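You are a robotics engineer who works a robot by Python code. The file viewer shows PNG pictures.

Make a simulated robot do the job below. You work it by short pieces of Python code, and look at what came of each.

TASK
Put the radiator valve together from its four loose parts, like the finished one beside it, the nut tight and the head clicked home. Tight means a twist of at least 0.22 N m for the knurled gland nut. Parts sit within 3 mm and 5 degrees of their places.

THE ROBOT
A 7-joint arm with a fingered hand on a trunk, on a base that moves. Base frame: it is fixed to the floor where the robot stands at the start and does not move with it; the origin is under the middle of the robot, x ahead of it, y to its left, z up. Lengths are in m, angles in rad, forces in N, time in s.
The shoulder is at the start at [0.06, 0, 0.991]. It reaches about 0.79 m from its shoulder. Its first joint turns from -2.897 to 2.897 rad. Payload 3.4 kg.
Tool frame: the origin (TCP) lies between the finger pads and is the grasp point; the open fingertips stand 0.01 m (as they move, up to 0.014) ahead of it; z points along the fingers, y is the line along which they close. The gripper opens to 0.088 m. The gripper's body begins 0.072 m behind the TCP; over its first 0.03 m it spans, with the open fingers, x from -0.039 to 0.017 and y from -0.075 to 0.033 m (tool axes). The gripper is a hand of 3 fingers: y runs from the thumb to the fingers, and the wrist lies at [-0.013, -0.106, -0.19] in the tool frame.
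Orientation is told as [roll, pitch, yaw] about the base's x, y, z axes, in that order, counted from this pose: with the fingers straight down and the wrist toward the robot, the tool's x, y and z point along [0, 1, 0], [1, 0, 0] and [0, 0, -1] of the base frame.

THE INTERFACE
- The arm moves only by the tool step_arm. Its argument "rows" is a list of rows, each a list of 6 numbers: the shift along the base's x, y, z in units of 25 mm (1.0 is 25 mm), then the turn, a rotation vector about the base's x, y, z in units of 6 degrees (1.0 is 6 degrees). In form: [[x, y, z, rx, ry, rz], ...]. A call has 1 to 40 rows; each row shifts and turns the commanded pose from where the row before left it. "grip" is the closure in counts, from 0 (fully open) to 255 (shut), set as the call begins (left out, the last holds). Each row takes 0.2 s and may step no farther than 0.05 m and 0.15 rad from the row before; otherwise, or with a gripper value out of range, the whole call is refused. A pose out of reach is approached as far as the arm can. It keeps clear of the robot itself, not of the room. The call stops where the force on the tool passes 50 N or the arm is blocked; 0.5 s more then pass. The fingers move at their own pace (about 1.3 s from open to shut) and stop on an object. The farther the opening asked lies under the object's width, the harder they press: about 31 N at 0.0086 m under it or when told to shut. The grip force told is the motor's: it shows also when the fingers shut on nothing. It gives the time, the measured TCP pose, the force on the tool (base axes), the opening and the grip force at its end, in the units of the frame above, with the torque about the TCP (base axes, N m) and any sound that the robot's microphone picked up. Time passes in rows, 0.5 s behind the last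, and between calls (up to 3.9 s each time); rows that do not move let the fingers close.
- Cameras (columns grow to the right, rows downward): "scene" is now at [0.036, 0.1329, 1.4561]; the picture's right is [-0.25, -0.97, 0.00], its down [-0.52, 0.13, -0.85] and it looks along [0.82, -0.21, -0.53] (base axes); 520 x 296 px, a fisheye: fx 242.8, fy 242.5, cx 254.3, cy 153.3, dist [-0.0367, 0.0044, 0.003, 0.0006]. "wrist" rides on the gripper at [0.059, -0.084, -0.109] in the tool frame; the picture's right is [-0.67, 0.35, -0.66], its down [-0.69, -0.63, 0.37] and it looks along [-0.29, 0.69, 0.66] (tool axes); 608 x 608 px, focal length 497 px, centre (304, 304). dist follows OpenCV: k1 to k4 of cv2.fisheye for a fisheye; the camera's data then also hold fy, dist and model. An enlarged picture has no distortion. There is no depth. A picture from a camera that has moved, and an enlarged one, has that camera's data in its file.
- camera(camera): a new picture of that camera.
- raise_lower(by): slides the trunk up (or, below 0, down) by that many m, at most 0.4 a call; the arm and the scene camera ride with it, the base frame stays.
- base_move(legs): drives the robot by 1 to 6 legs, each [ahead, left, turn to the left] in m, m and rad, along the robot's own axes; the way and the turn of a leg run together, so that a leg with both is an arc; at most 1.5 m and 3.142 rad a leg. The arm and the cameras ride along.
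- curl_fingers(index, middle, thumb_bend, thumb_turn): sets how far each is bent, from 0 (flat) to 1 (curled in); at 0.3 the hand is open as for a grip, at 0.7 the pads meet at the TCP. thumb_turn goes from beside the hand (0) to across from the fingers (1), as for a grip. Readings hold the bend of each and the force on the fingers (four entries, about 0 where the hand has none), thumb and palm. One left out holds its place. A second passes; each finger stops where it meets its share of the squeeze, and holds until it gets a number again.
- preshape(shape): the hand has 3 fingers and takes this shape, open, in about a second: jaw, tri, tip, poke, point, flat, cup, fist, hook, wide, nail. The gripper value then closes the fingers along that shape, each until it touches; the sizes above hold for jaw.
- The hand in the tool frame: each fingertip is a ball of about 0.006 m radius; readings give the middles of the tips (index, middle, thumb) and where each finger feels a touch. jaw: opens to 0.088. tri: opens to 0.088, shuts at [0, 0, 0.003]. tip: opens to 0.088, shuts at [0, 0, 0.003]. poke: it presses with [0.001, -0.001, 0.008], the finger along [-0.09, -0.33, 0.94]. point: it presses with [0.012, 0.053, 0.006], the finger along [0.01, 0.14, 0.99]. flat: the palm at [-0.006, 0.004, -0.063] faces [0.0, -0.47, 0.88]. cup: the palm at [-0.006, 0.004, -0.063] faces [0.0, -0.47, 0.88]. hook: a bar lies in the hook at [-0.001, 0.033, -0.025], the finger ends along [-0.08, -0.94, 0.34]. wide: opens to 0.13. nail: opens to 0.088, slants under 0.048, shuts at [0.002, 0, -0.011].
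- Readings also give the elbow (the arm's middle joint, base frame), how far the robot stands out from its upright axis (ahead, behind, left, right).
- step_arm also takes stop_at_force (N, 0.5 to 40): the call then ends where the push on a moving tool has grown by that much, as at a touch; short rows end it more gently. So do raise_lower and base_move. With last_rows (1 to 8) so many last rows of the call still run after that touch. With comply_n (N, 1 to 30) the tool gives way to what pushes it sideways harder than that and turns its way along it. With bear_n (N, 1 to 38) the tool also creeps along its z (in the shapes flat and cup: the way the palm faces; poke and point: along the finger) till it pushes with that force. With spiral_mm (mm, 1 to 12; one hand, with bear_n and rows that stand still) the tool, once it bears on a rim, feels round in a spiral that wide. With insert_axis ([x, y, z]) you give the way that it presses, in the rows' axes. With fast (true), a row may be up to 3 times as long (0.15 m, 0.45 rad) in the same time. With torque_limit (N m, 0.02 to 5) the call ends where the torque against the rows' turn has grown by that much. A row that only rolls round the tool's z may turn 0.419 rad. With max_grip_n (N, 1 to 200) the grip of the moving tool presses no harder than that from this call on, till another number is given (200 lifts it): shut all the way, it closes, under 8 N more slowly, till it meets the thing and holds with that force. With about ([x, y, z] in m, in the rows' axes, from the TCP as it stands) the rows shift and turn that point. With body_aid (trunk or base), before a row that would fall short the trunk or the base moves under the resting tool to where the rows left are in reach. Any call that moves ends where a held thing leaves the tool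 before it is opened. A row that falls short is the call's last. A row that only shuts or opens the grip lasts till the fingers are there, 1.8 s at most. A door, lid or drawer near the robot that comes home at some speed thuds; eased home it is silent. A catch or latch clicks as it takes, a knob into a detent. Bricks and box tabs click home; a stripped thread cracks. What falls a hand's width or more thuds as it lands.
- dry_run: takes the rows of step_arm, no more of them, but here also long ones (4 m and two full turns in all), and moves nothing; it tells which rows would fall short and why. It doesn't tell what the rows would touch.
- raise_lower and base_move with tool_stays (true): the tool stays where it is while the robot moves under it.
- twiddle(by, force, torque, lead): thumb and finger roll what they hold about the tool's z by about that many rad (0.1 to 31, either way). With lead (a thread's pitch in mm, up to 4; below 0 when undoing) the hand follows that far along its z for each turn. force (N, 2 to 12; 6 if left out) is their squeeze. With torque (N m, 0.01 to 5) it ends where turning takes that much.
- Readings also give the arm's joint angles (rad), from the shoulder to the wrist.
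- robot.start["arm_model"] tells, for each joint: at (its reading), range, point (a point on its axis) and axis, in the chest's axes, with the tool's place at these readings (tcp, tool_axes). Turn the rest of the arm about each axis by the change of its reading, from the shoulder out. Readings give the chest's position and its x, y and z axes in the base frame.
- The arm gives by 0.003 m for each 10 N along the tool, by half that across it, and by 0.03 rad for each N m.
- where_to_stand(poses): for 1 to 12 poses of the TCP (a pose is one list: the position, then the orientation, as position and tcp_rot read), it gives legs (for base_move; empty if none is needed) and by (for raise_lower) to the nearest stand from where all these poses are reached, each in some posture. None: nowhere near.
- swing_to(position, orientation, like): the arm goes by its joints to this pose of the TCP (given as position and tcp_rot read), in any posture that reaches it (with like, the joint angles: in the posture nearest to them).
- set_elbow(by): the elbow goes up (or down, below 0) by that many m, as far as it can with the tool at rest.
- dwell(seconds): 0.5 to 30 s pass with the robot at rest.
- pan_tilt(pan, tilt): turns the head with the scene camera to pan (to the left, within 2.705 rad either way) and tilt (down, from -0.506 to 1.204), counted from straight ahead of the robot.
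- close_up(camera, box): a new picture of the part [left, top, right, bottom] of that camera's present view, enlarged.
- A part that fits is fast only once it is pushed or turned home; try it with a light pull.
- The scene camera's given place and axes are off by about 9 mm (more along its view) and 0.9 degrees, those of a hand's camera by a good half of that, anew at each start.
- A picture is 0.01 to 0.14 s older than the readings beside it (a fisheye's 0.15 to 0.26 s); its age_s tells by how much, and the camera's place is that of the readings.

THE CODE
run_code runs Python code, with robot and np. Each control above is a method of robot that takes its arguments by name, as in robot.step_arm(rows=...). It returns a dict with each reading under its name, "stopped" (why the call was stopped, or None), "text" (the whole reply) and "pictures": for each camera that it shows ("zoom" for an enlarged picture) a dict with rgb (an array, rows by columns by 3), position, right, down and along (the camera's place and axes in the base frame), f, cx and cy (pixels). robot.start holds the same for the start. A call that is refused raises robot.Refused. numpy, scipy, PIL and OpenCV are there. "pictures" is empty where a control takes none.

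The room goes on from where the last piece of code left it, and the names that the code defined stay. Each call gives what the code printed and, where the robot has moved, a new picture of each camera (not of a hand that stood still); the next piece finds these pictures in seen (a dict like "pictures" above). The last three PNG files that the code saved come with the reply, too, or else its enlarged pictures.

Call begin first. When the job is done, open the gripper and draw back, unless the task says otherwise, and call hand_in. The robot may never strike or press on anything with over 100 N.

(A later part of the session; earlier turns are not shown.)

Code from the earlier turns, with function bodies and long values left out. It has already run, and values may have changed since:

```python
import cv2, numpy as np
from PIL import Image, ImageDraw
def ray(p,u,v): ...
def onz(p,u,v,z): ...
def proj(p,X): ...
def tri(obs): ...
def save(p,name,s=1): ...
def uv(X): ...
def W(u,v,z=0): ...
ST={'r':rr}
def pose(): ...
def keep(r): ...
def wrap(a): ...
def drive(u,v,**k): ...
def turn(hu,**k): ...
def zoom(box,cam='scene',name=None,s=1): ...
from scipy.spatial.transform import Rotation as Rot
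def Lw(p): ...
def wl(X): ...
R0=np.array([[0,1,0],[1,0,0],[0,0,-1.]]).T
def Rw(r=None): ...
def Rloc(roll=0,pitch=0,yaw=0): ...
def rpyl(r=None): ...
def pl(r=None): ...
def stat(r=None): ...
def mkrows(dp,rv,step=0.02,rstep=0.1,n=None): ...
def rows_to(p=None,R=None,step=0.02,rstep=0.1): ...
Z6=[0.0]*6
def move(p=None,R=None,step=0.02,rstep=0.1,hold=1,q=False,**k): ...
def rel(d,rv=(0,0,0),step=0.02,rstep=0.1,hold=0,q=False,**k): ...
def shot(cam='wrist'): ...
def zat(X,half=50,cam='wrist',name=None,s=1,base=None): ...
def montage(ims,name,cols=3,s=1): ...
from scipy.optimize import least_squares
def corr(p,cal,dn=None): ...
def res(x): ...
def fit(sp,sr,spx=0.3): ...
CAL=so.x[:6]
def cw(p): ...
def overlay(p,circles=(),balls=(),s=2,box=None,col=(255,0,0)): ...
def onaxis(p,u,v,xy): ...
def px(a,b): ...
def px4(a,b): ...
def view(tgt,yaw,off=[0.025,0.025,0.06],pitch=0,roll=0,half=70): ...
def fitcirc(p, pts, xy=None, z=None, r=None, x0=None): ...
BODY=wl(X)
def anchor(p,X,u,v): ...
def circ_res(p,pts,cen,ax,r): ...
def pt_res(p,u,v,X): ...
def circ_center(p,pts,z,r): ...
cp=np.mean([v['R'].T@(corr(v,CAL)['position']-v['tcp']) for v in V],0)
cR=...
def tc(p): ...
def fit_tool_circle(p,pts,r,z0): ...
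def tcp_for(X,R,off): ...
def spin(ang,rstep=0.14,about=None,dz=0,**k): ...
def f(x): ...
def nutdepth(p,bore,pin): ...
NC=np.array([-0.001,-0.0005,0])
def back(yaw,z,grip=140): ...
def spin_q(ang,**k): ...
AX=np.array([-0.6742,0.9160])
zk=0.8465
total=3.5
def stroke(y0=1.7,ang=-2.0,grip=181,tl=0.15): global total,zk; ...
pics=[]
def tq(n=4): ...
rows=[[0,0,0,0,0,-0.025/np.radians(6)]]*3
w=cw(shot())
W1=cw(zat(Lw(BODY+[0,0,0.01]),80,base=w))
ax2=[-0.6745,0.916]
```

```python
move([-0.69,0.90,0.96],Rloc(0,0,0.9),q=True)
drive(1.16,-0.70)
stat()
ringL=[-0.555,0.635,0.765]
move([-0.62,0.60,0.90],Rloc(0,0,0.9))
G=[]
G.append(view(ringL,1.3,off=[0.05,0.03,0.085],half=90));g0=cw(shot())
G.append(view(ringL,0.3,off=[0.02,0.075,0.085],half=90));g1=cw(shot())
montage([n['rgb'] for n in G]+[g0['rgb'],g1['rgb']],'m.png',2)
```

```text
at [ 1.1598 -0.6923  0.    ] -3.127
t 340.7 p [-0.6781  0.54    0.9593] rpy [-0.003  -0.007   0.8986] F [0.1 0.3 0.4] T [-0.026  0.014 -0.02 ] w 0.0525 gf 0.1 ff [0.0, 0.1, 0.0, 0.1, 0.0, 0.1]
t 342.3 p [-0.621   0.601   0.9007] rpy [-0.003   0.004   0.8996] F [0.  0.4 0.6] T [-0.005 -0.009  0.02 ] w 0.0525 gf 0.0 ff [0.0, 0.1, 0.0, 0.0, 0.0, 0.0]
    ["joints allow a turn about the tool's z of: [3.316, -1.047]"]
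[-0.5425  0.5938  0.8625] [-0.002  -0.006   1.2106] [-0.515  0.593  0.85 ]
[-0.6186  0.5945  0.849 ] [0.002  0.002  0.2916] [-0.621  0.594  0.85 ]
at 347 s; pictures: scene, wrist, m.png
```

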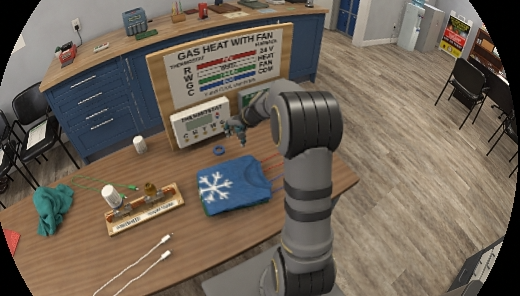

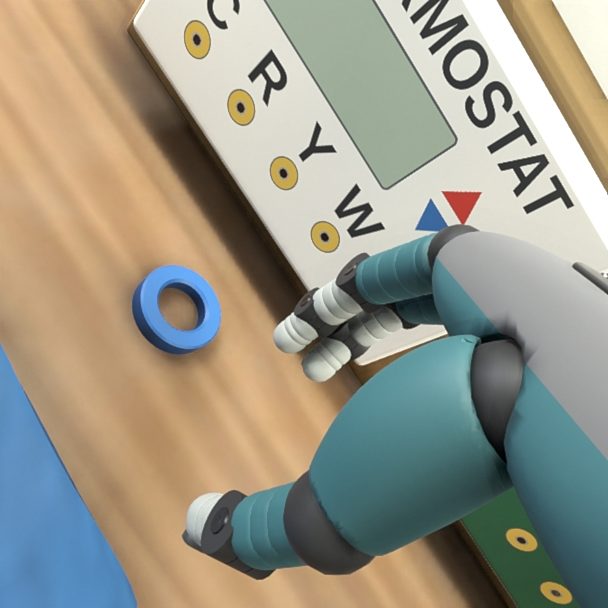

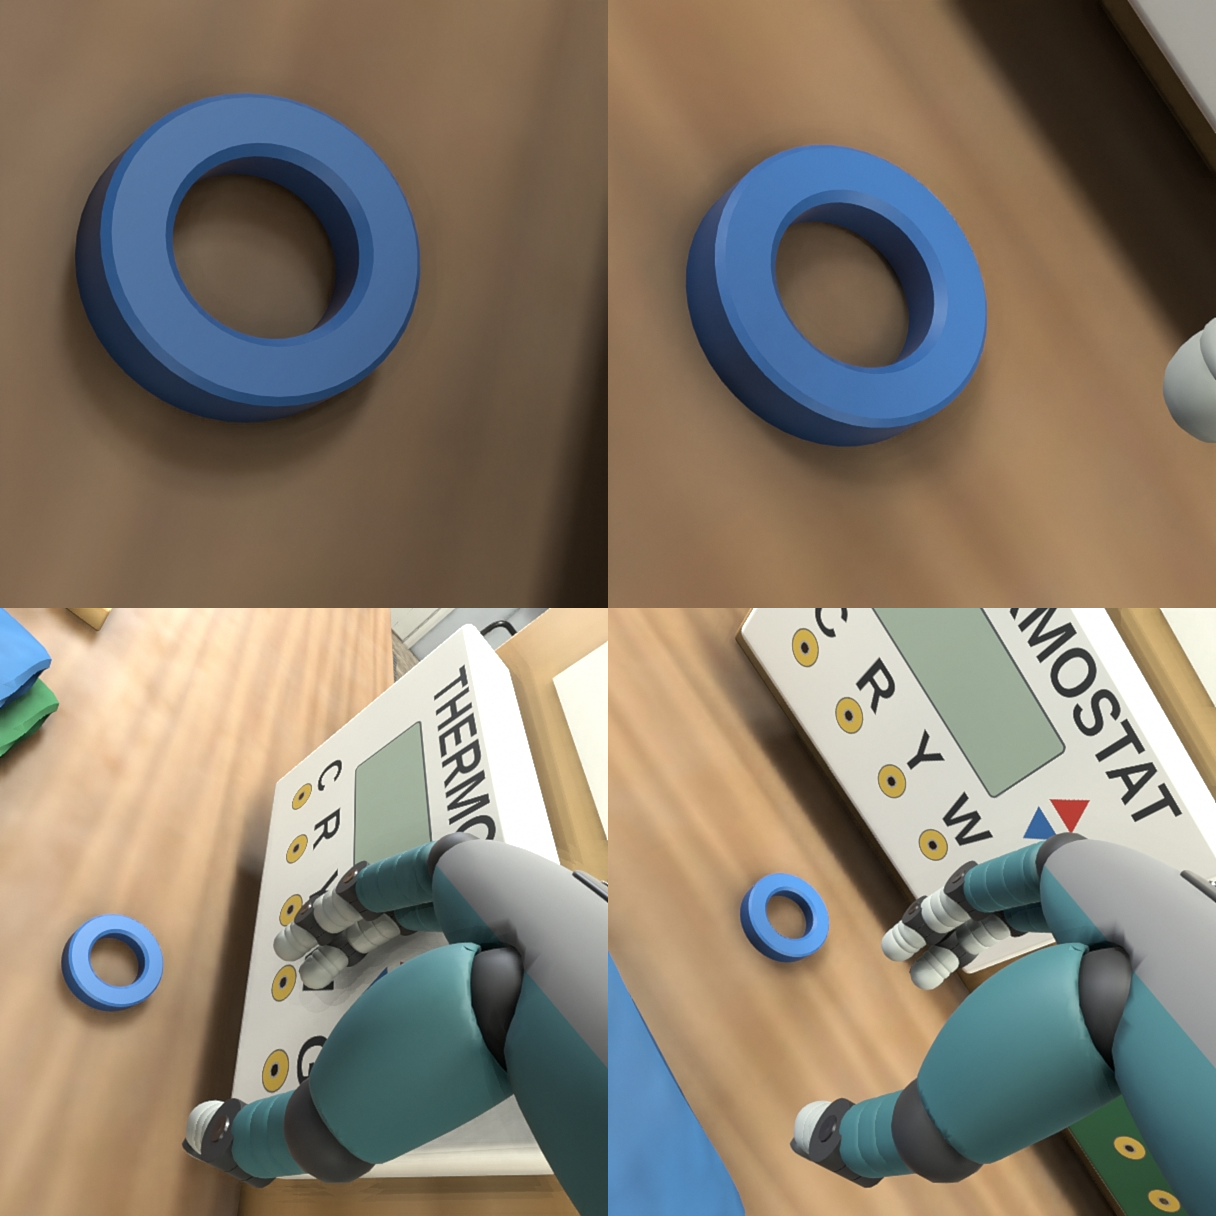

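```python
print('furnace sockets expected',proj(g1,Lw([-0.509,0.4797,0.8218])),proj(g1,Lw([-0.508,0.4438,0.8218])),'seen (521,539),(555,593)')
for n,a,b in [('C',(301,796-608),(197,40)),('R',(296,848-608),(241,107)),('W',(283,982-608),(325,237))]:
    X,e=tri([(g0,*a),(g1,*b)]);print(n,wl(X),e)
X,e=tri([(G[0],269.5,245),(G[1],859.5-608,284)]);print('ring',wl(X),e)
rg=wl(X);rx=list(rg[:2])
print(fitcirc(G[0],[(111,235),(262,96),(417,255),(265,396)],z=rg[2]))
print(fitcirc(G[0],[(100,235),(150,355),(265,406),(125,150)],xy=rx,x0=0.765))
print(fitcirc(G[0],[(75,260),(130,375),(245,421),(95,185)],xy=rx,x0=0.76))
print('inner',fitcirc(G[0],[(262,156),(359,255),(325,182),(340,305)],xy=rx,x0=0.765))
print('top corner',wl(tri([(g0,466,624-608),(g0,466,624-608)])[0]) if 0 else onaxis(g0,466,624-608,[-0.515,0.80]))
def poseL(p,y): return list(Lw(p))+list(Rot.from_matrix(Rloc(0,0,y)@R0.T).as_euler('xyz'))
print(robot.dry_run(rows=rows_to([-0.515,0.593,0.85],Rloc(0,0,1.3)))['text'])
```

```text
furnace sockets expected [487.4785 492.8469] [523.1624 548.1827] seen (521,539),(555,593)
C [-0.515   0.7402  0.8212] [0.0004658920357713845, 0.0004658920357713425]
R [-0.5138  0.7046  0.8213] [0.000590809929014773, 0.0005908099290147469]
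W [-0.5116  0.6327  0.8213] [0.0005236849427471211, 0.0005236849427471536]
ring [-0.5616  0.641   0.7655] [0.00036906540760919105, 0.00036906540760910957]
(array([ 0.7655, -0.5615,  0.6413,  0.0205]), np.float64(5.833798062450726e-05))
(array([ 0.765 , -1.7177,  0.6302,  0.0215]), np.float64(0.00012735241809084044))
(array([ 0.7562, -0.8223,  0.6283,  0.0213]), np.float64(9.63238709058914e-05))
inner (array([ 0.7656, -0.556 ,  0.6465,  0.012 ]), np.float64(0.00012083428618224652))
top corner (np.float64(0.9181971448699768), np.float64(0.012704775788654634))
would fall short: row 10, 11 (row 10: the arm is stretched; short by 0.008 m and 0.07 rad; no clear posture reaches the last pose from here; it does with the base 0.1 m ahead and 0.0 to the left; it does with the tool turned by [-0.105, 0.506, 0.0] rad about the base axes; with body_aid the robot looks for a place from which the rows are in reach)
fingertips at the last pose, as now bent (base frame): [[0.745, -0.31, 0.847], [0.731, -0.313, 0.847], [0.726, -0.248, 0.847]]
at 347 s; pictures: scene, wrist
```

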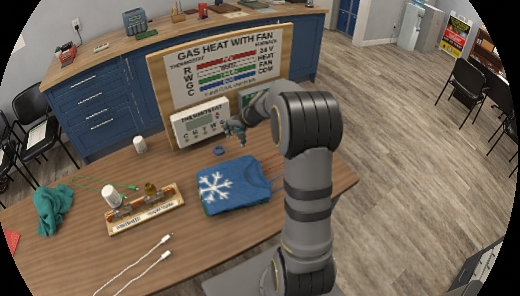

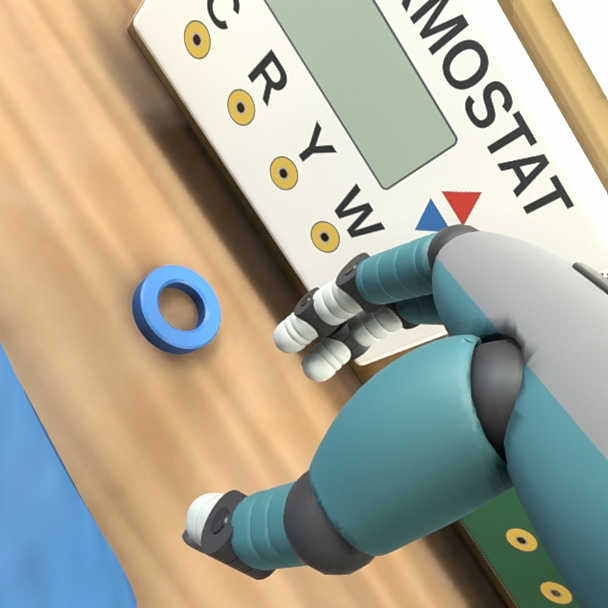

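```python
R=Rloc(0,0,1.3)
RC=np.array([-0.001,-0.0003,0])
tg=tcp_for(rx+[0.80],R,RC)
print(robot.dry_run(rows=rows_to(tg-[0,0,0.04],R))['text'])
move([-0.60,0.641,0.82],R,grip=93,hold=2)
move(tg,R,step=0.005,stop_at_force=2.5)
w=cw(shot());z=cw(zat(Lw(rx+[0.765]),110,base=w))
RING=[(rx+[0.7655],0.0205),(rx+[0.7655],0.0135)]
Image.fromarray(overlay(z,RING,s=1.5)).save('o.png')
S1=zat(Lw(rx+[0.82]),35,'scene','s1.png',2)
```

```text
every row is in reach
fingertips at the last pose, as now bent (base frame): [[0.81, -0.331, 0.757], [0.796, -0.334, 0.757], [0.791, -0.269, 0.757]]
t 349.3 p [-0.5995  0.6406  0.8215] rpy [0.002  0.001  1.2936] F [-0.6  1.1  0. ] T [0.036 0.004 0.   ] w 0.056 gf 0.1 ff [0.0, 0.0, 0.0, 0.0, 0.0, 0.0]
    ['mean force: [-0.17, 0.62, -0.27]', "joints allow a turn about the tool's z of: [3.665, -0.698]"]
t 351.6 p [-0.5646  0.6411  0.7998] rpy [0.005  0.003  1.3036] F [ 0.2 -0.1  0.6] T [-0.009  0.005 -0.02 ] w 0.056 gf 0.1 ff [0.1, 0.1, 0.0, 0.1, 0.0, 0.1]
    ["joints allow a turn about the tool's z of: [3.316, -0.175]"]
at 352 s; pictures: scene, wrist, o.png, s1.png
```

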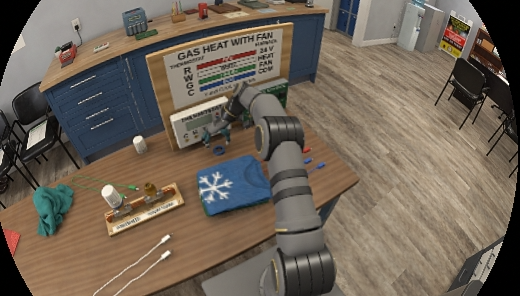

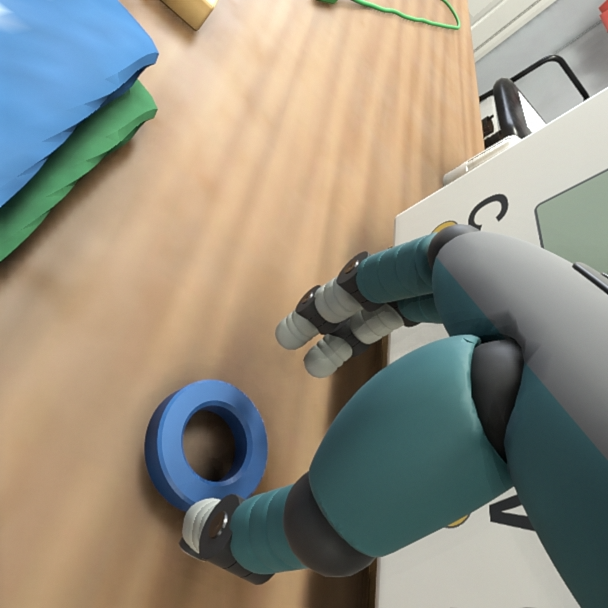

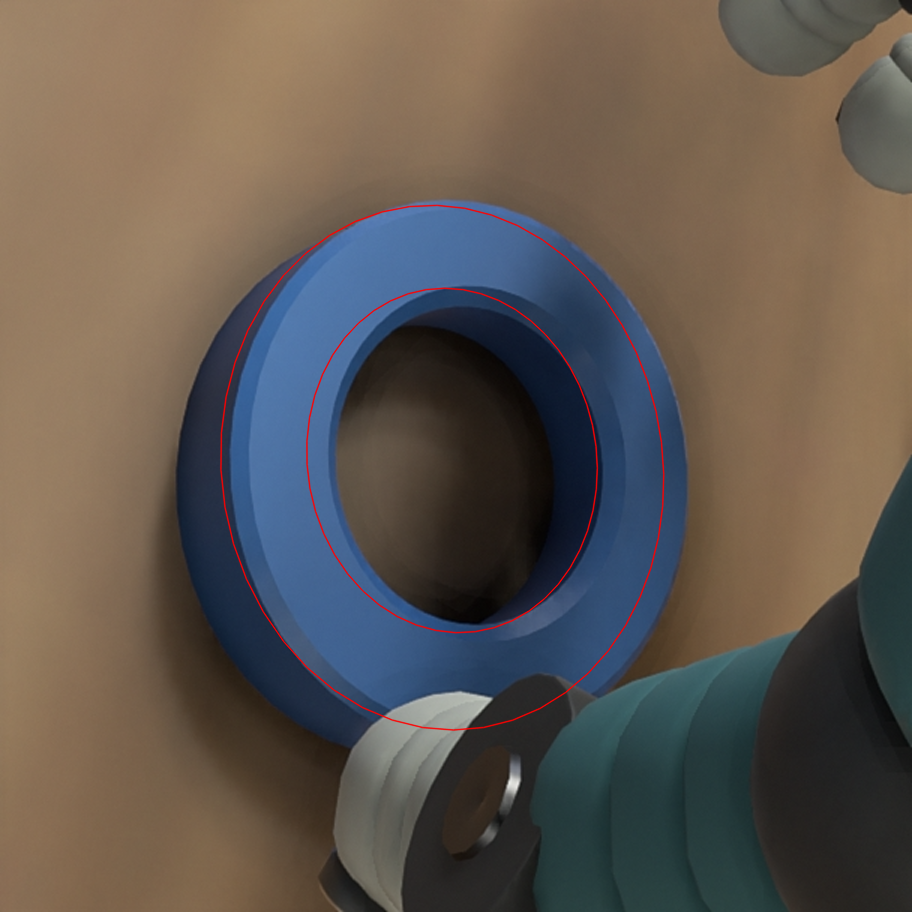

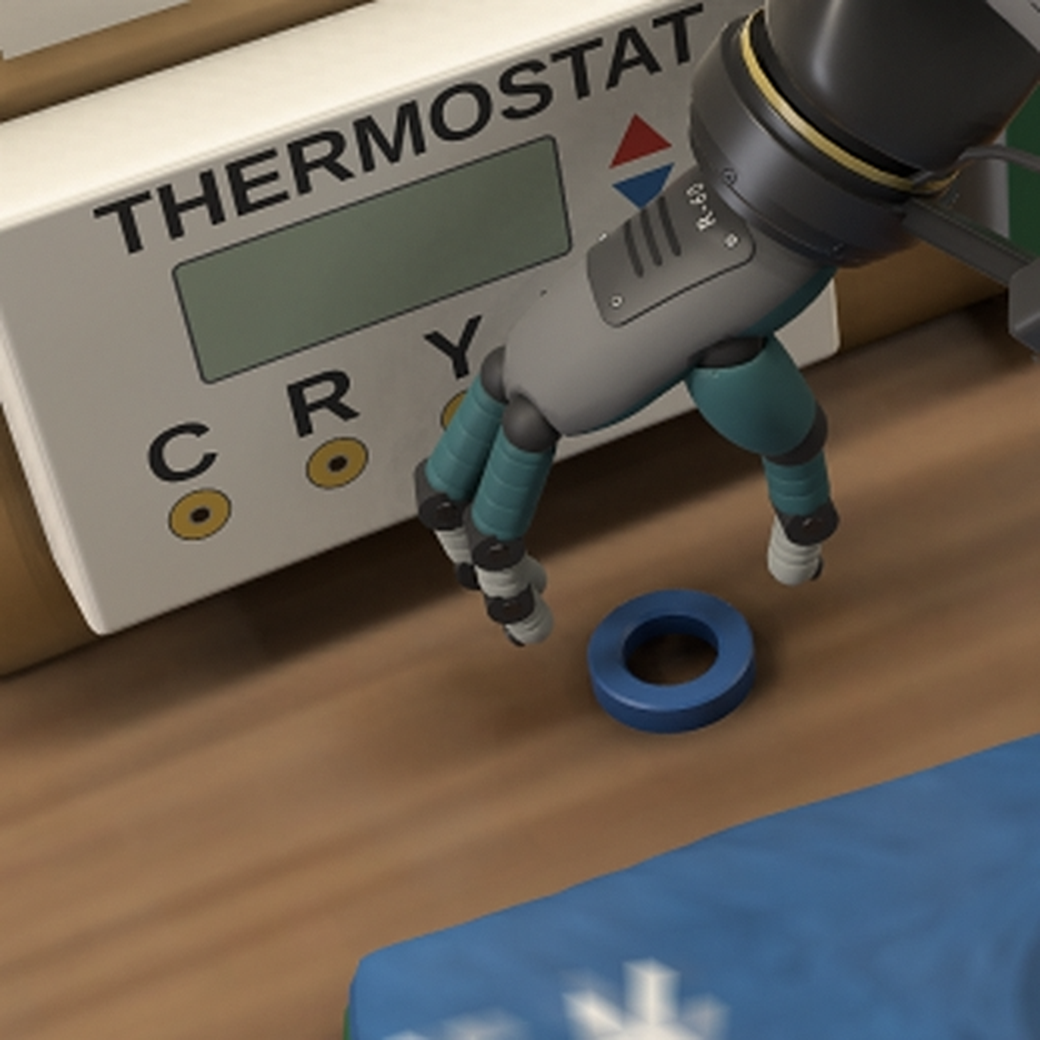

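```python
X,e=tri([(G[0],269.5,245),(G[1],859.5-608,284),(z,477/1.5,463/1.5)]);print('ring',wl(X),e)
for zz in (0.7655,0.767,0.7685):
    print(zz,[wl(onz(p,u,v,zz))[:2] for p,u,v in [(G[0],269.5,245),(G[1],859.5-608,284),(z,477/1.5,463/1.5)]])
c=onz(tc(z),477/1.5,463/1.5,0.80-0.768);print(c)
d=wl(Rw()@(c-RC));print(d)
rel([d[0],d[1],-0.022],step=0.004,stop_at_force=2.5)
rel([0,0,-0.014],step=0.001,stop_at_force=2)
z=cw(zoom([150,300,390,540],'wrist','w1.png',1.5))
print(ST['r']['fingertips'])
```

```text
ring [-0.5611  0.6409  0.7657] [0.0008003489381757, 0.0004049876055539171, 0.0010111556227400008]
0.7655 [array([-0.5619,  0.6406]), array([-0.5613,  0.6412]), array([-0.5599,  0.641 ])]
0.767 [array([-0.5623,  0.6399]), array([-0.5624,  0.6411]), array([-0.5607,  0.6404])]
0.7685 [array([-0.5628,  0.6392]), array([-0.5635,  0.641 ]), array([-0.5615,  0.6398])]
[-0.0007 -0.0014  0.032 ]
[-0.0007 -0.001  -0.032 ]
t 353.4 p [-0.5647  0.6413  0.7765] rpy [0.003  0.003  1.3036] F [0.  0.1 0.1] T [0.   0.   0.01] w 0.056 gf 0.0 ff [0.1, 0.0, 0.0, 0.1, 0.1, 0.0]
    ["joints allow a turn about the tool's z of: [3.316, -0.175]"]
STOPPED: stopped in row 10: the force on the tool changed by as much as was asked; the commanded pose now lies on the row's line, as far along as the tool got
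t 355.8 p [-0.5641  0.6408  0.771 ] rpy [0.003  0.001  1.3036] F [ 0.8 -0.3  2.4] T [ 0.047 -0.082 -0.05 ] w 0.056 gf 0.1 ff [0.0, 2.2, 0.1, 0.0, 0.0, 0.1]
    ['touch: [-, [-0.0078, 0.032, 0.0099], -]', "joints allow a turn about the tool's z of: [3.316, -0.175]", "stopped in row 10: the force on the tool changed by as much as was asked; the commanded pose now lies on the row's line, as far along as the tool got"]
[[0.0052, 0.0334, 0.0039], [-0.0088, 0.0335, 0.0035], [0.0009, -0.0342, 0.0022]]
at 356 s; pictures: scene, wrist, w1.png
```

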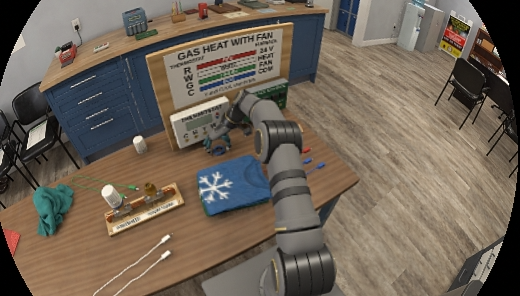

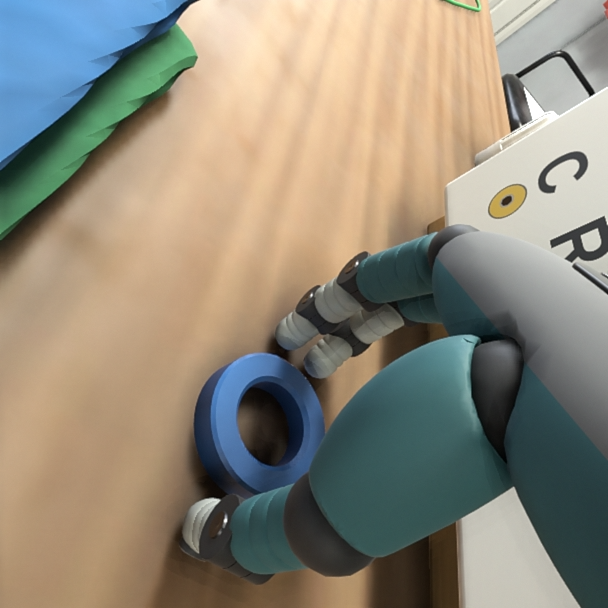

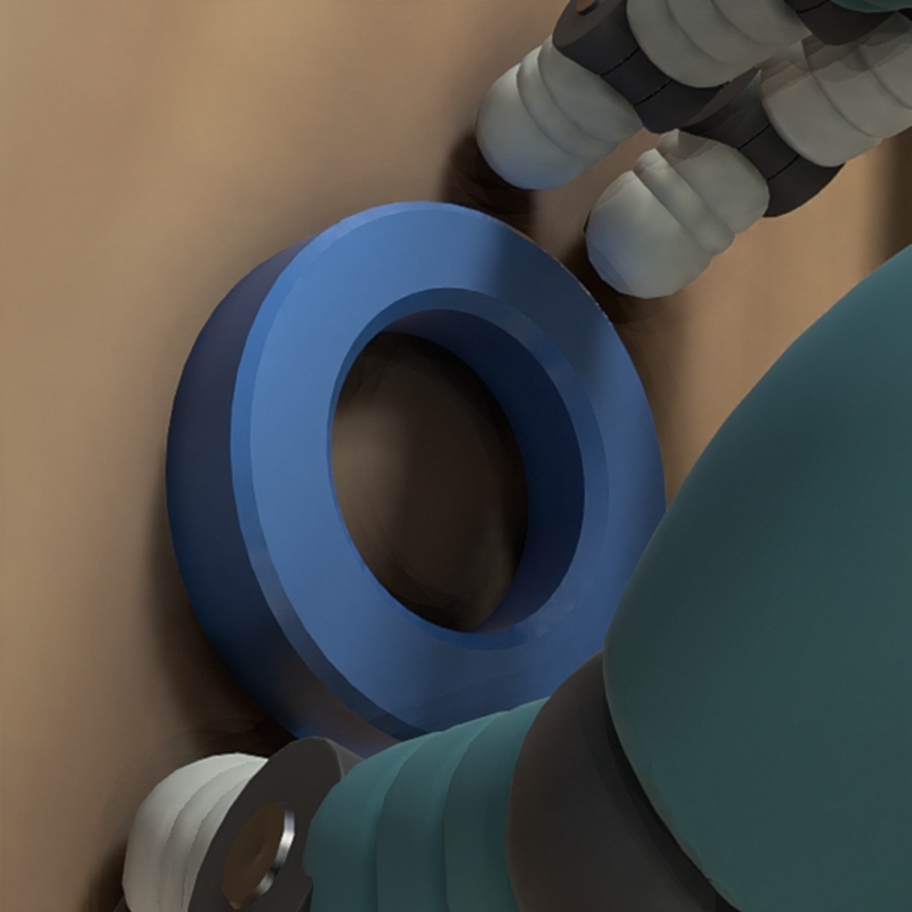

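```python
CAL=CAL.copy();CAL[:3]+=cR.T@np.array([0,0,-0.0023]);cp=cp+[0,0,-0.0023];BODY=BODY+[0,0,0.0023]
c=onz(tc(z),468/1.5,468/1.5,0.0005);print(c)
print(fit_tool_circle(z,np.array([(327,440),(455,288),(608,490),(490,649),(360,333),(380,590)])/1.5,0.0135,0.0))
d=wl(Rw()@(c-RC));print(d)
rv=wl(Rw()@np.array([-0.022,0,0]))
print('thumb dz(tool)',np.cross([-0.022,0,0],[0,-0.034,0]))
rel([d[0],d[1],0.002],rv,hold=2)
rel([0,0,-0.005],step=0.0005,stop_at_force=1.5)
print(ST['r']['fingertips'])
```

```text
[-0.0008 -0.0006  0.0005]
(array([ 0.0003, -0.0016, -0.0023]), array([ 0.04, -0.03,  0.01,  0.02,  0.02, -0.06]))
[-0.0003 -0.0002 -0.0005]
thumb dz(tool) [0.     0.     0.0007]
t 356.5 p [-0.5642  0.6394  0.7722] rpy [-0.001  -0.016   1.3006] F [-0.1  0.4 -0.8] T [-0.017  0.032 -0.01 ] w 0.0563 gf 0.0 ff [0.0, 0.0, 0.0, 0.0, 0.1, 0.0]
    ['mean force: [-0.34, 0.06, 0.32]', "joints allow a turn about the tool's z of: [3.316, -0.175]"]
STOPPED: stopped in row 7: the force on the tool changed by as much as was asked; the commanded pose now lies on the row's line, as far along as the tool got
t 358.5 p [-0.5635  0.6405  0.7702] rpy [-0.001  -0.014   1.3006] F [-1.5  0.7  1.8] T [-0.027 -0.008 -0.01 ] w 0.0568 gf 0.0 ff [0.1, 0.0, 0.0, 0.0, 1.0, 0.0]
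    ['touch: [-, -, [0.0032, -0.0397, 0.0087]]', "joints allow a turn about the tool's z of: [3.316, -0.175]", "stopped in row 7: the force on the tool changed by as much as was asked; the commanded pose now lies on the row's line, as far along as the tool got"]
[[0.0052, 0.0334, 0.0039], [-0.0089, 0.0344, 0.0025], [-0.0004, -0.0351, 0.003]]
at 358 s; pictures: scene, wrist
```

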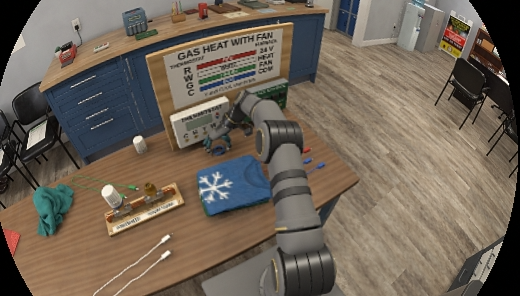

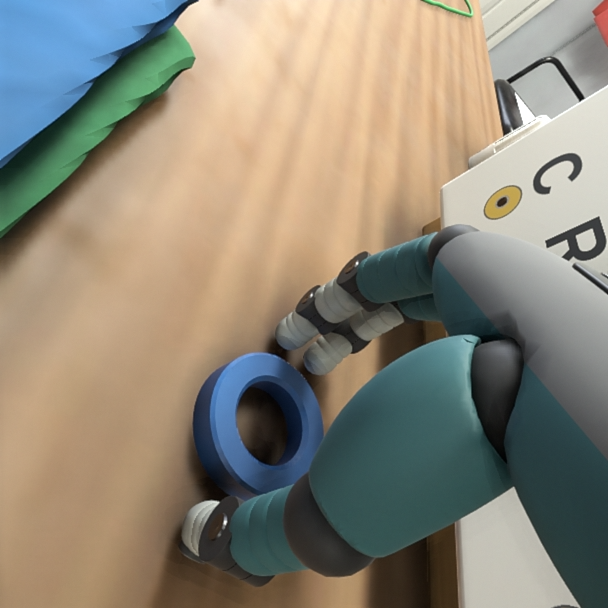

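```python
r=keep(robot.step_arm(rows=[Z6]*5,grip=128));stat();print(r['fingertips'])
r=keep(robot.step_arm(rows=[Z6]*5,grip=153));stat();print(r['fingertips'])
za=zoom([150,300,390,540],'wrist')
rel([0,0,0.012],step=0.002,hold=3);print(ST['r']['fingertips'])
zb=zoom([150,300,390,540],'wrist')
montage([za['rgb'],zb['rgb']],'m.png',2,1.3)
S1=zat(Lw(rx+[0.785]),22,'scene','s1.png',2)
```

```text
t 360.7 p [-0.5645  0.6393  0.7708] rpy [-0.001  -0.014   1.3006] F [-0.1  0.6  0.2] T [-0.005 -0.031 -0.02 ] w 0.0454 gf 0.1 ff [0.0, 0.0, 0.1, 0.0, 0.7, 0.0]
    ['mean force: [-0.06, -0.33, 1.56]', 'touch: [-, -, [0.0033, -0.0336, 0.0092]]', "joints allow a turn about the tool's z of: [3.316, -0.175]"]
[[0.0041, 0.028, 0.0028], [-0.0087, 0.0282, 0.0025], [-0.0006, -0.0296, 0.0024]]
t 362.6 p [-0.5652  0.6401  0.7711] rpy [-0.001  -0.014   1.3006] F [-0.3  0.5  2.1] T [-0.049  0.015 -0.02 ] w 0.0351 gf 1.2 ff [1.0, 1.5, 0.1, 0.0, 4.1, 0.0]
    ['mean force: [0.05, -0.03, 1.8]', 'touch: [[0.0023, 0.019, 0.0042], [-0.0089, 0.0198, 0.0041], [0.001, -0.0237, 0.0065]]', "joints allow a turn about the tool's z of: [3.316, -0.175]"]
[[0.0051, 0.0231, 0.0043], [-0.0103, 0.0253, 0.0049], [0.0003, -0.0263, 0.0025]]
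t 364.5 p [-0.5642  0.6406  0.7823] rpy [-0.001  -0.016   1.3006] F [ 0.3  0.1 -0.5] T [ 0.026 -0.014 -0.01 ] w 0.0367 gf 3.3 ff [1.3, 2.1, 0.0, 0.0, 3.2, 0.0]
    ['mean force: [0.17, -0.01, -0.15]', 'touch: [[0.0027, 0.018, 0.0023], [-0.0075, 0.0192, 0.0038], [-0.001, -0.0209, 0.0018]]', "joints allow a turn about the tool's z of: [3.316, -0.175]"]
[[0.0043, 0.0221, 0.0024], [-0.0093, 0.0241, 0.0026], [-0.0002, -0.0253, 0.0022]]
at 365 s; pictures: scene, wrist, m.png, s1.png
```

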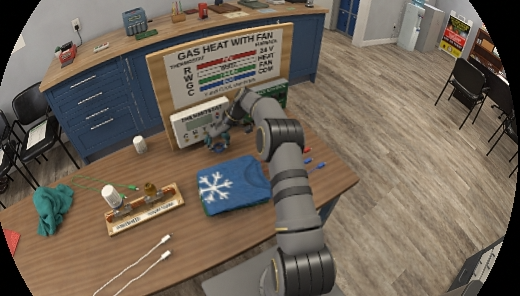

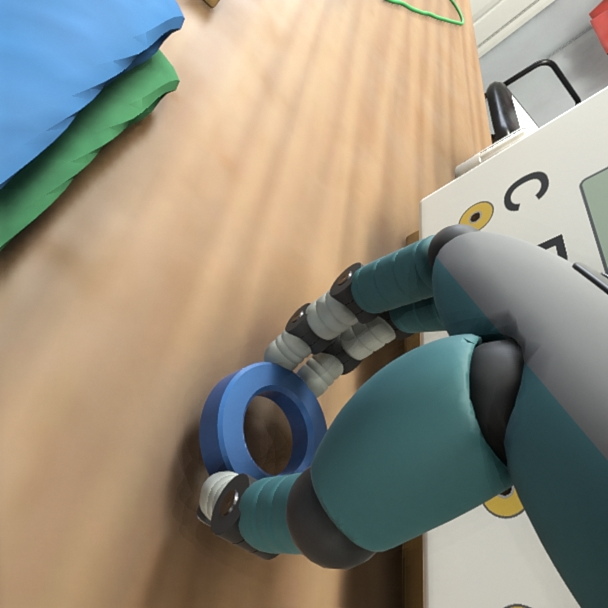

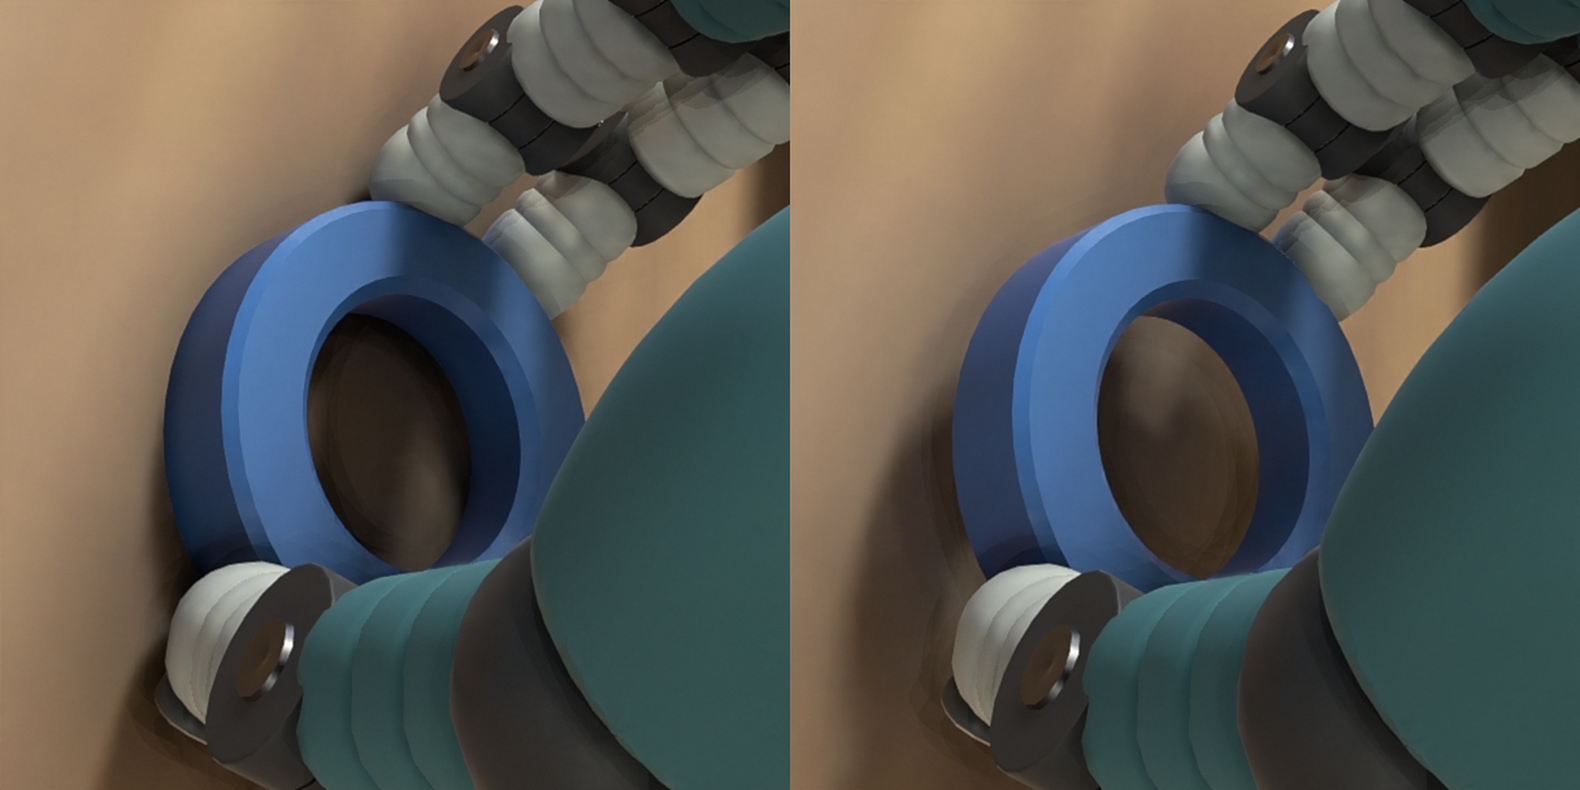

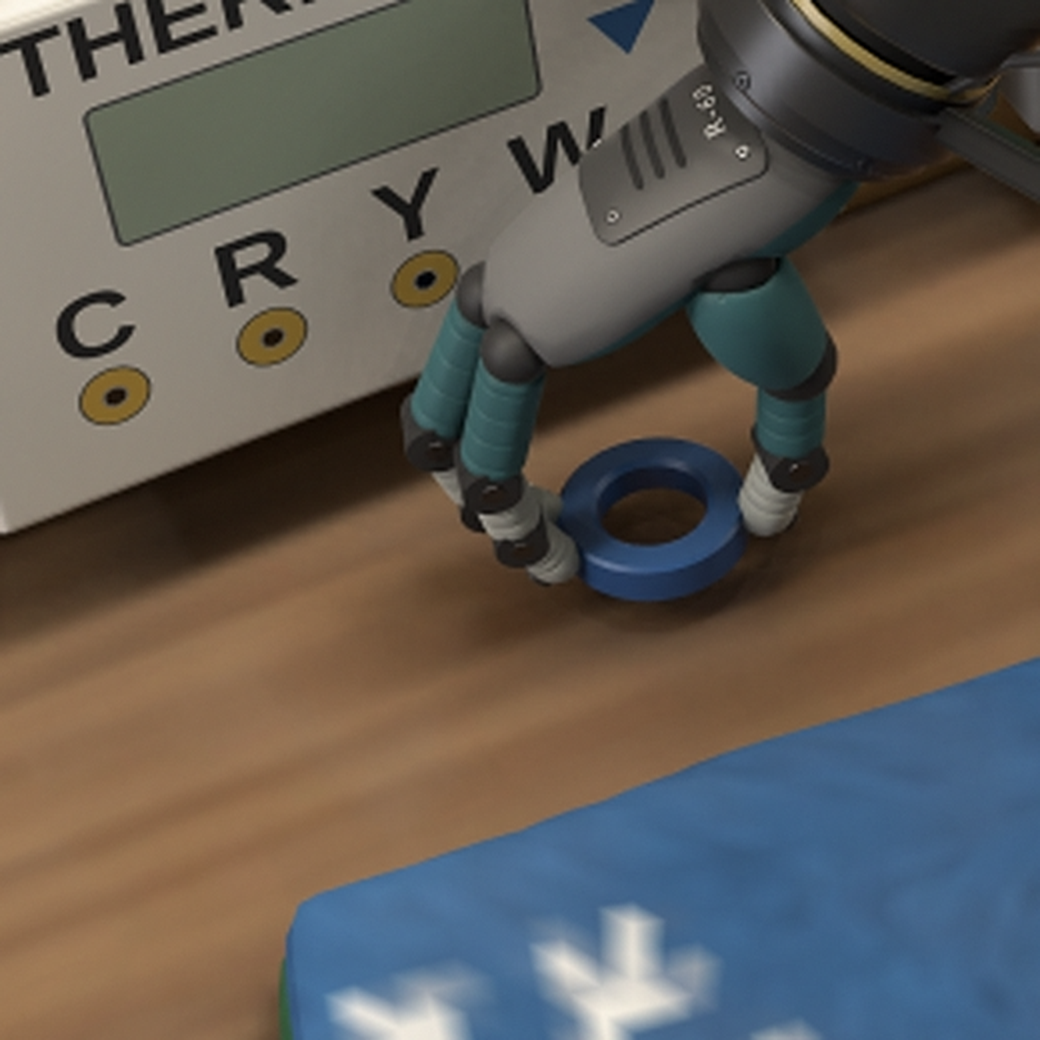

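```python
rel([-0.02,0,0.05],step=0.008,q=True)
move([-0.66,0.60,0.96],None,step=0.012)
drive(1.17,-1.03)
stat()
zb=zoom([150,300,390,540],'wrist')
RT=onz(tc(zb),(1213-790)/1.3,437/1.3,0.0);print(RT)
R=Rloc(-0.001,-0.015,1.3)
move(tcp_for(list(AX)+[0.895],R,RT),R,step=0.008,hold=3)
S1=zat(Lw(BODY+[0,0,0.035]),22,'scene','s1.png',2)
W1=cw(zat(Lw(BODY+[0,0,0.04]),110,base=cw(shot()),name='w1.png',s=1.5))
```

```text
t 369.8 p [-0.6611  0.5999  0.9606] rpy [ 0.003  -0.016   1.2996] F [-0.2 -0.2  0.3] T [-0.031  0.005  0.01 ] w 0.0348 gf 3.1 ff [1.3, 2.0, 0.0, 0.1, 3.2, 0.0]
    ['touch: [[0.0049, 0.0174, 0.0032], [-0.0081, 0.0195, 0.0027], [-0.001, -0.0211, 0.0033]]', "joints allow a turn about the tool's z of: [1.396, -0.698]"]
at [ 1.1671 -1.0331  0.    ] -3.1310000000000002
t 372.8 p [-0.67    0.9406  0.9622] rpy [ 0.     -0.022   1.2976] F [ 0.8  0.2 -0.3] T [ 0.026 -0.036 -0.01 ] w 0.0361 gf 4.1 ff [0.7, 1.5, 0.0, 0.0, 2.1, 0.0]
    ['touch: [[0.0035, 0.0181, 0.0036], [-0.0079, 0.0198, 0.0029], [-0.0014, -0.0218, 0.0028]]']
[-0.0035 -0.0021  0.    ]
t 375.8 p [-0.6753  0.9183  0.8937] rpy [ 0.003  -0.016   1.3016] F [-0.   0.1 -0.6] T [ 0.004 -0.036 -0.01 ] w 0.0348 gf 3.0 ff [1.2, 1.9, 0.0, 0.1, 3.0, 0.0]
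    ['mean force: [-0.11, 0.26, -0.36]', 'touch: [[0.0035, 0.0183, 0.0039], [-0.0085, 0.0193, 0.0042], [-0.0002, -0.0215, 0.0028]]', "joints allow a turn about the tool's z of: [1.396, -1.047]"]
at 376 s; pictures: scene, wrist, s1.png, w1.png
```

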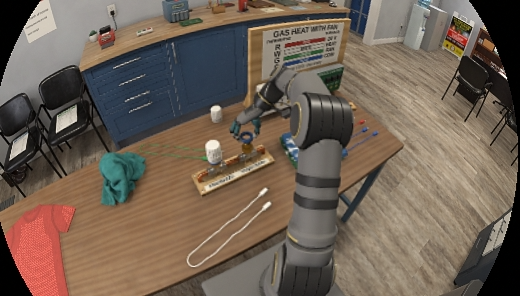

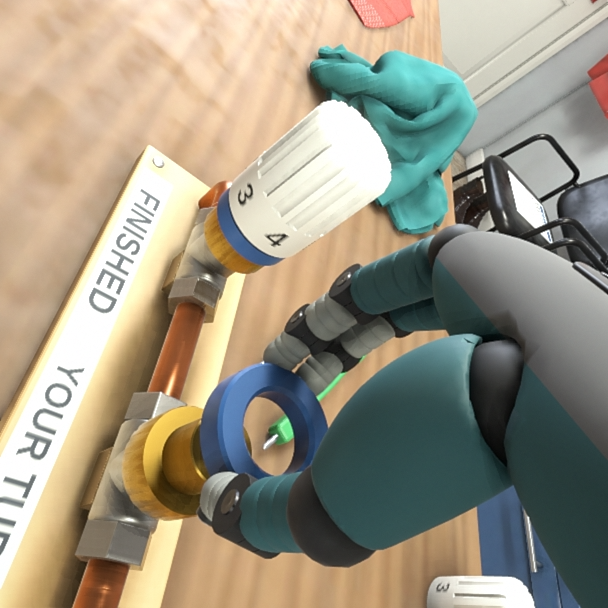

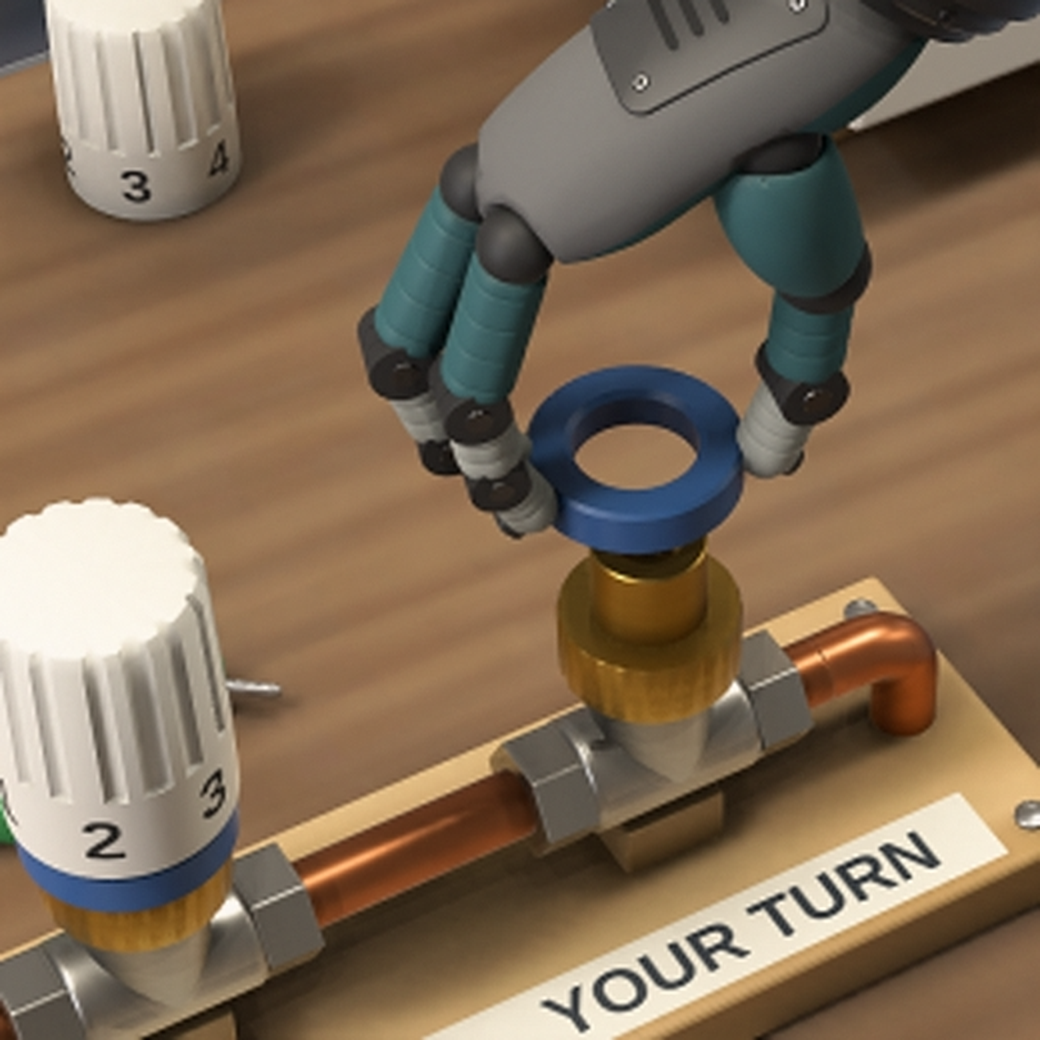

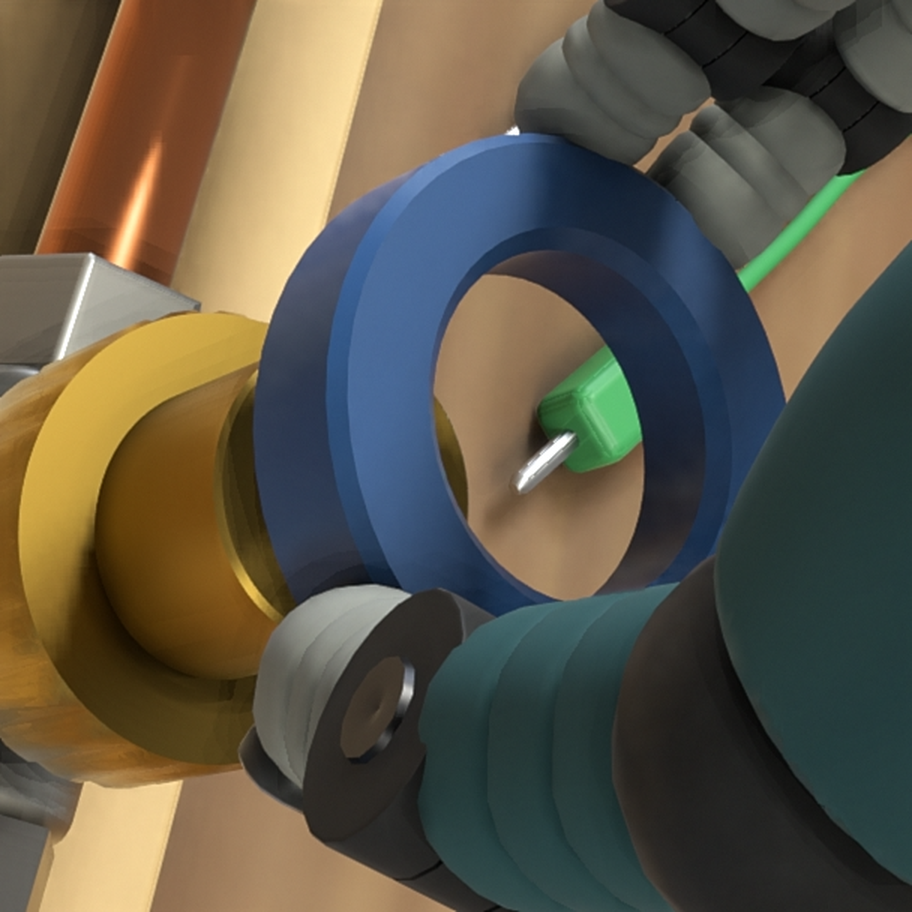

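```python
ZS=0.8502 # nut shoulder
AXs=np.r_[AX,ZS]
cW,e=circ_center(W1,np.array([(19,520),(50,400),(110,343),(200,312),(55,670),(130,743),(210,765)])/1.5,ZS,0.0183);print(cW,e)
cS,e=circ_center(S1,np.array([(557,612),(742,606),(650,674),(590,659),(715,651)])/2,ZS,0.0183);print(cS,e)
Wq=dict(W1);Wq['position']=W1['position']+Lw(AXs-cW);Sq=dict(S1);Sq['position']=S1['position']+Lw(AXs-cS)
def f(x):
    P=x[:3];ax=np.array([x[3],x[4],1]);ax/=np.linalg.norm(ax)
    r=circ_res(Wq,np.array([(348,400),(375,268),(440,180),(520,146),(372,530),(400,588)])/1.5,P,ax,x[5])
    r+=circ_res(Wq,np.array([(430,390),(470,270),(560,228),(670,285),(732,440),(712,555),(470,535)])/1.5,P,ax,x[6])
    r+=circ_res(Sq,np.array([(635,366),(528,443),(742,438),(636,520),(560,388),(710,387),(715,494),(565,499)])/2,P-0.0007*ax,ax,x[5]+0.0009)
    return np.array(r)*1000
so=least_squares(f,np.r_[AX,0.894,0,0,0.0205,0.0135],x_scale=0.001);print(so.x,so.fun.round(2));print(so.x[:3]-AXs)
print('neck top',fitcirc(Wq,np.array([(215,480),(230,565),(275,620),(232,400),(467,490),(450,420)])/1.5,xy=AX,x0=0.867))
```

```text
[-0.6749  0.9149  0.8502] [-0.13  0.31 -0.14 -0.2   0.   -0.03 -0.12]
[-0.6855  0.8939  0.8502] [ 0.38  0.56  0.03  0.08 -0.18]
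[-0.6723  0.9163  0.896  -0.0325 -0.0134  0.0199  0.0133] [ 0.07 -0.06  0.01 -0.05  0.09  0.04  0.45  0.59  0.29 -0.43 -0.85 -0.33
  0.27  0.4   0.55 -0.46 -0.38  0.61  0.2  -0.76 -0.28]
[0.0019 0.0003 0.0458]
neck top (array([ 0.8681, -0.676 ,  0.9151,  0.0117]), np.float64(0.00017129510270224094))
at 376 s; pictures: none, as the robot has not moved
```

```python
rel([-0.0015,-0.0002,-0.014],step=0.003,hold=3)
S1=zat(Lw(BODY+[0,0,0.025]),21,'scene','s1.png',2)
W1=cw(zat(Lw(BODY+[0,0,0.03]),100,base=cw(shot()),name='w1.png',s=1.5))
```

```text
t 377.4 p [-0.6778  0.9184  0.88  ] rpy [ 0.003  -0.016   1.3016] F [-0.1  0.5  0.3] T [ 0.018 -0.009  0.04 ] w 0.0352 gf 2.8 ff [1.4, 1.8, 0.0, 0.0, 3.1, 0.1]
    ['mean force: [0.38, -0.17, -0.08]', 'touch: [[0.0039, 0.0176, 0.0024], [-0.0077, 0.0189, 0.0036], [-0.0012, -0.0214, 0.003]]', "joints allow a turn about the tool's z of: [1.396, -1.222]"]
at 377 s; pictures: scene, wrist, s1.png, w1.png
```

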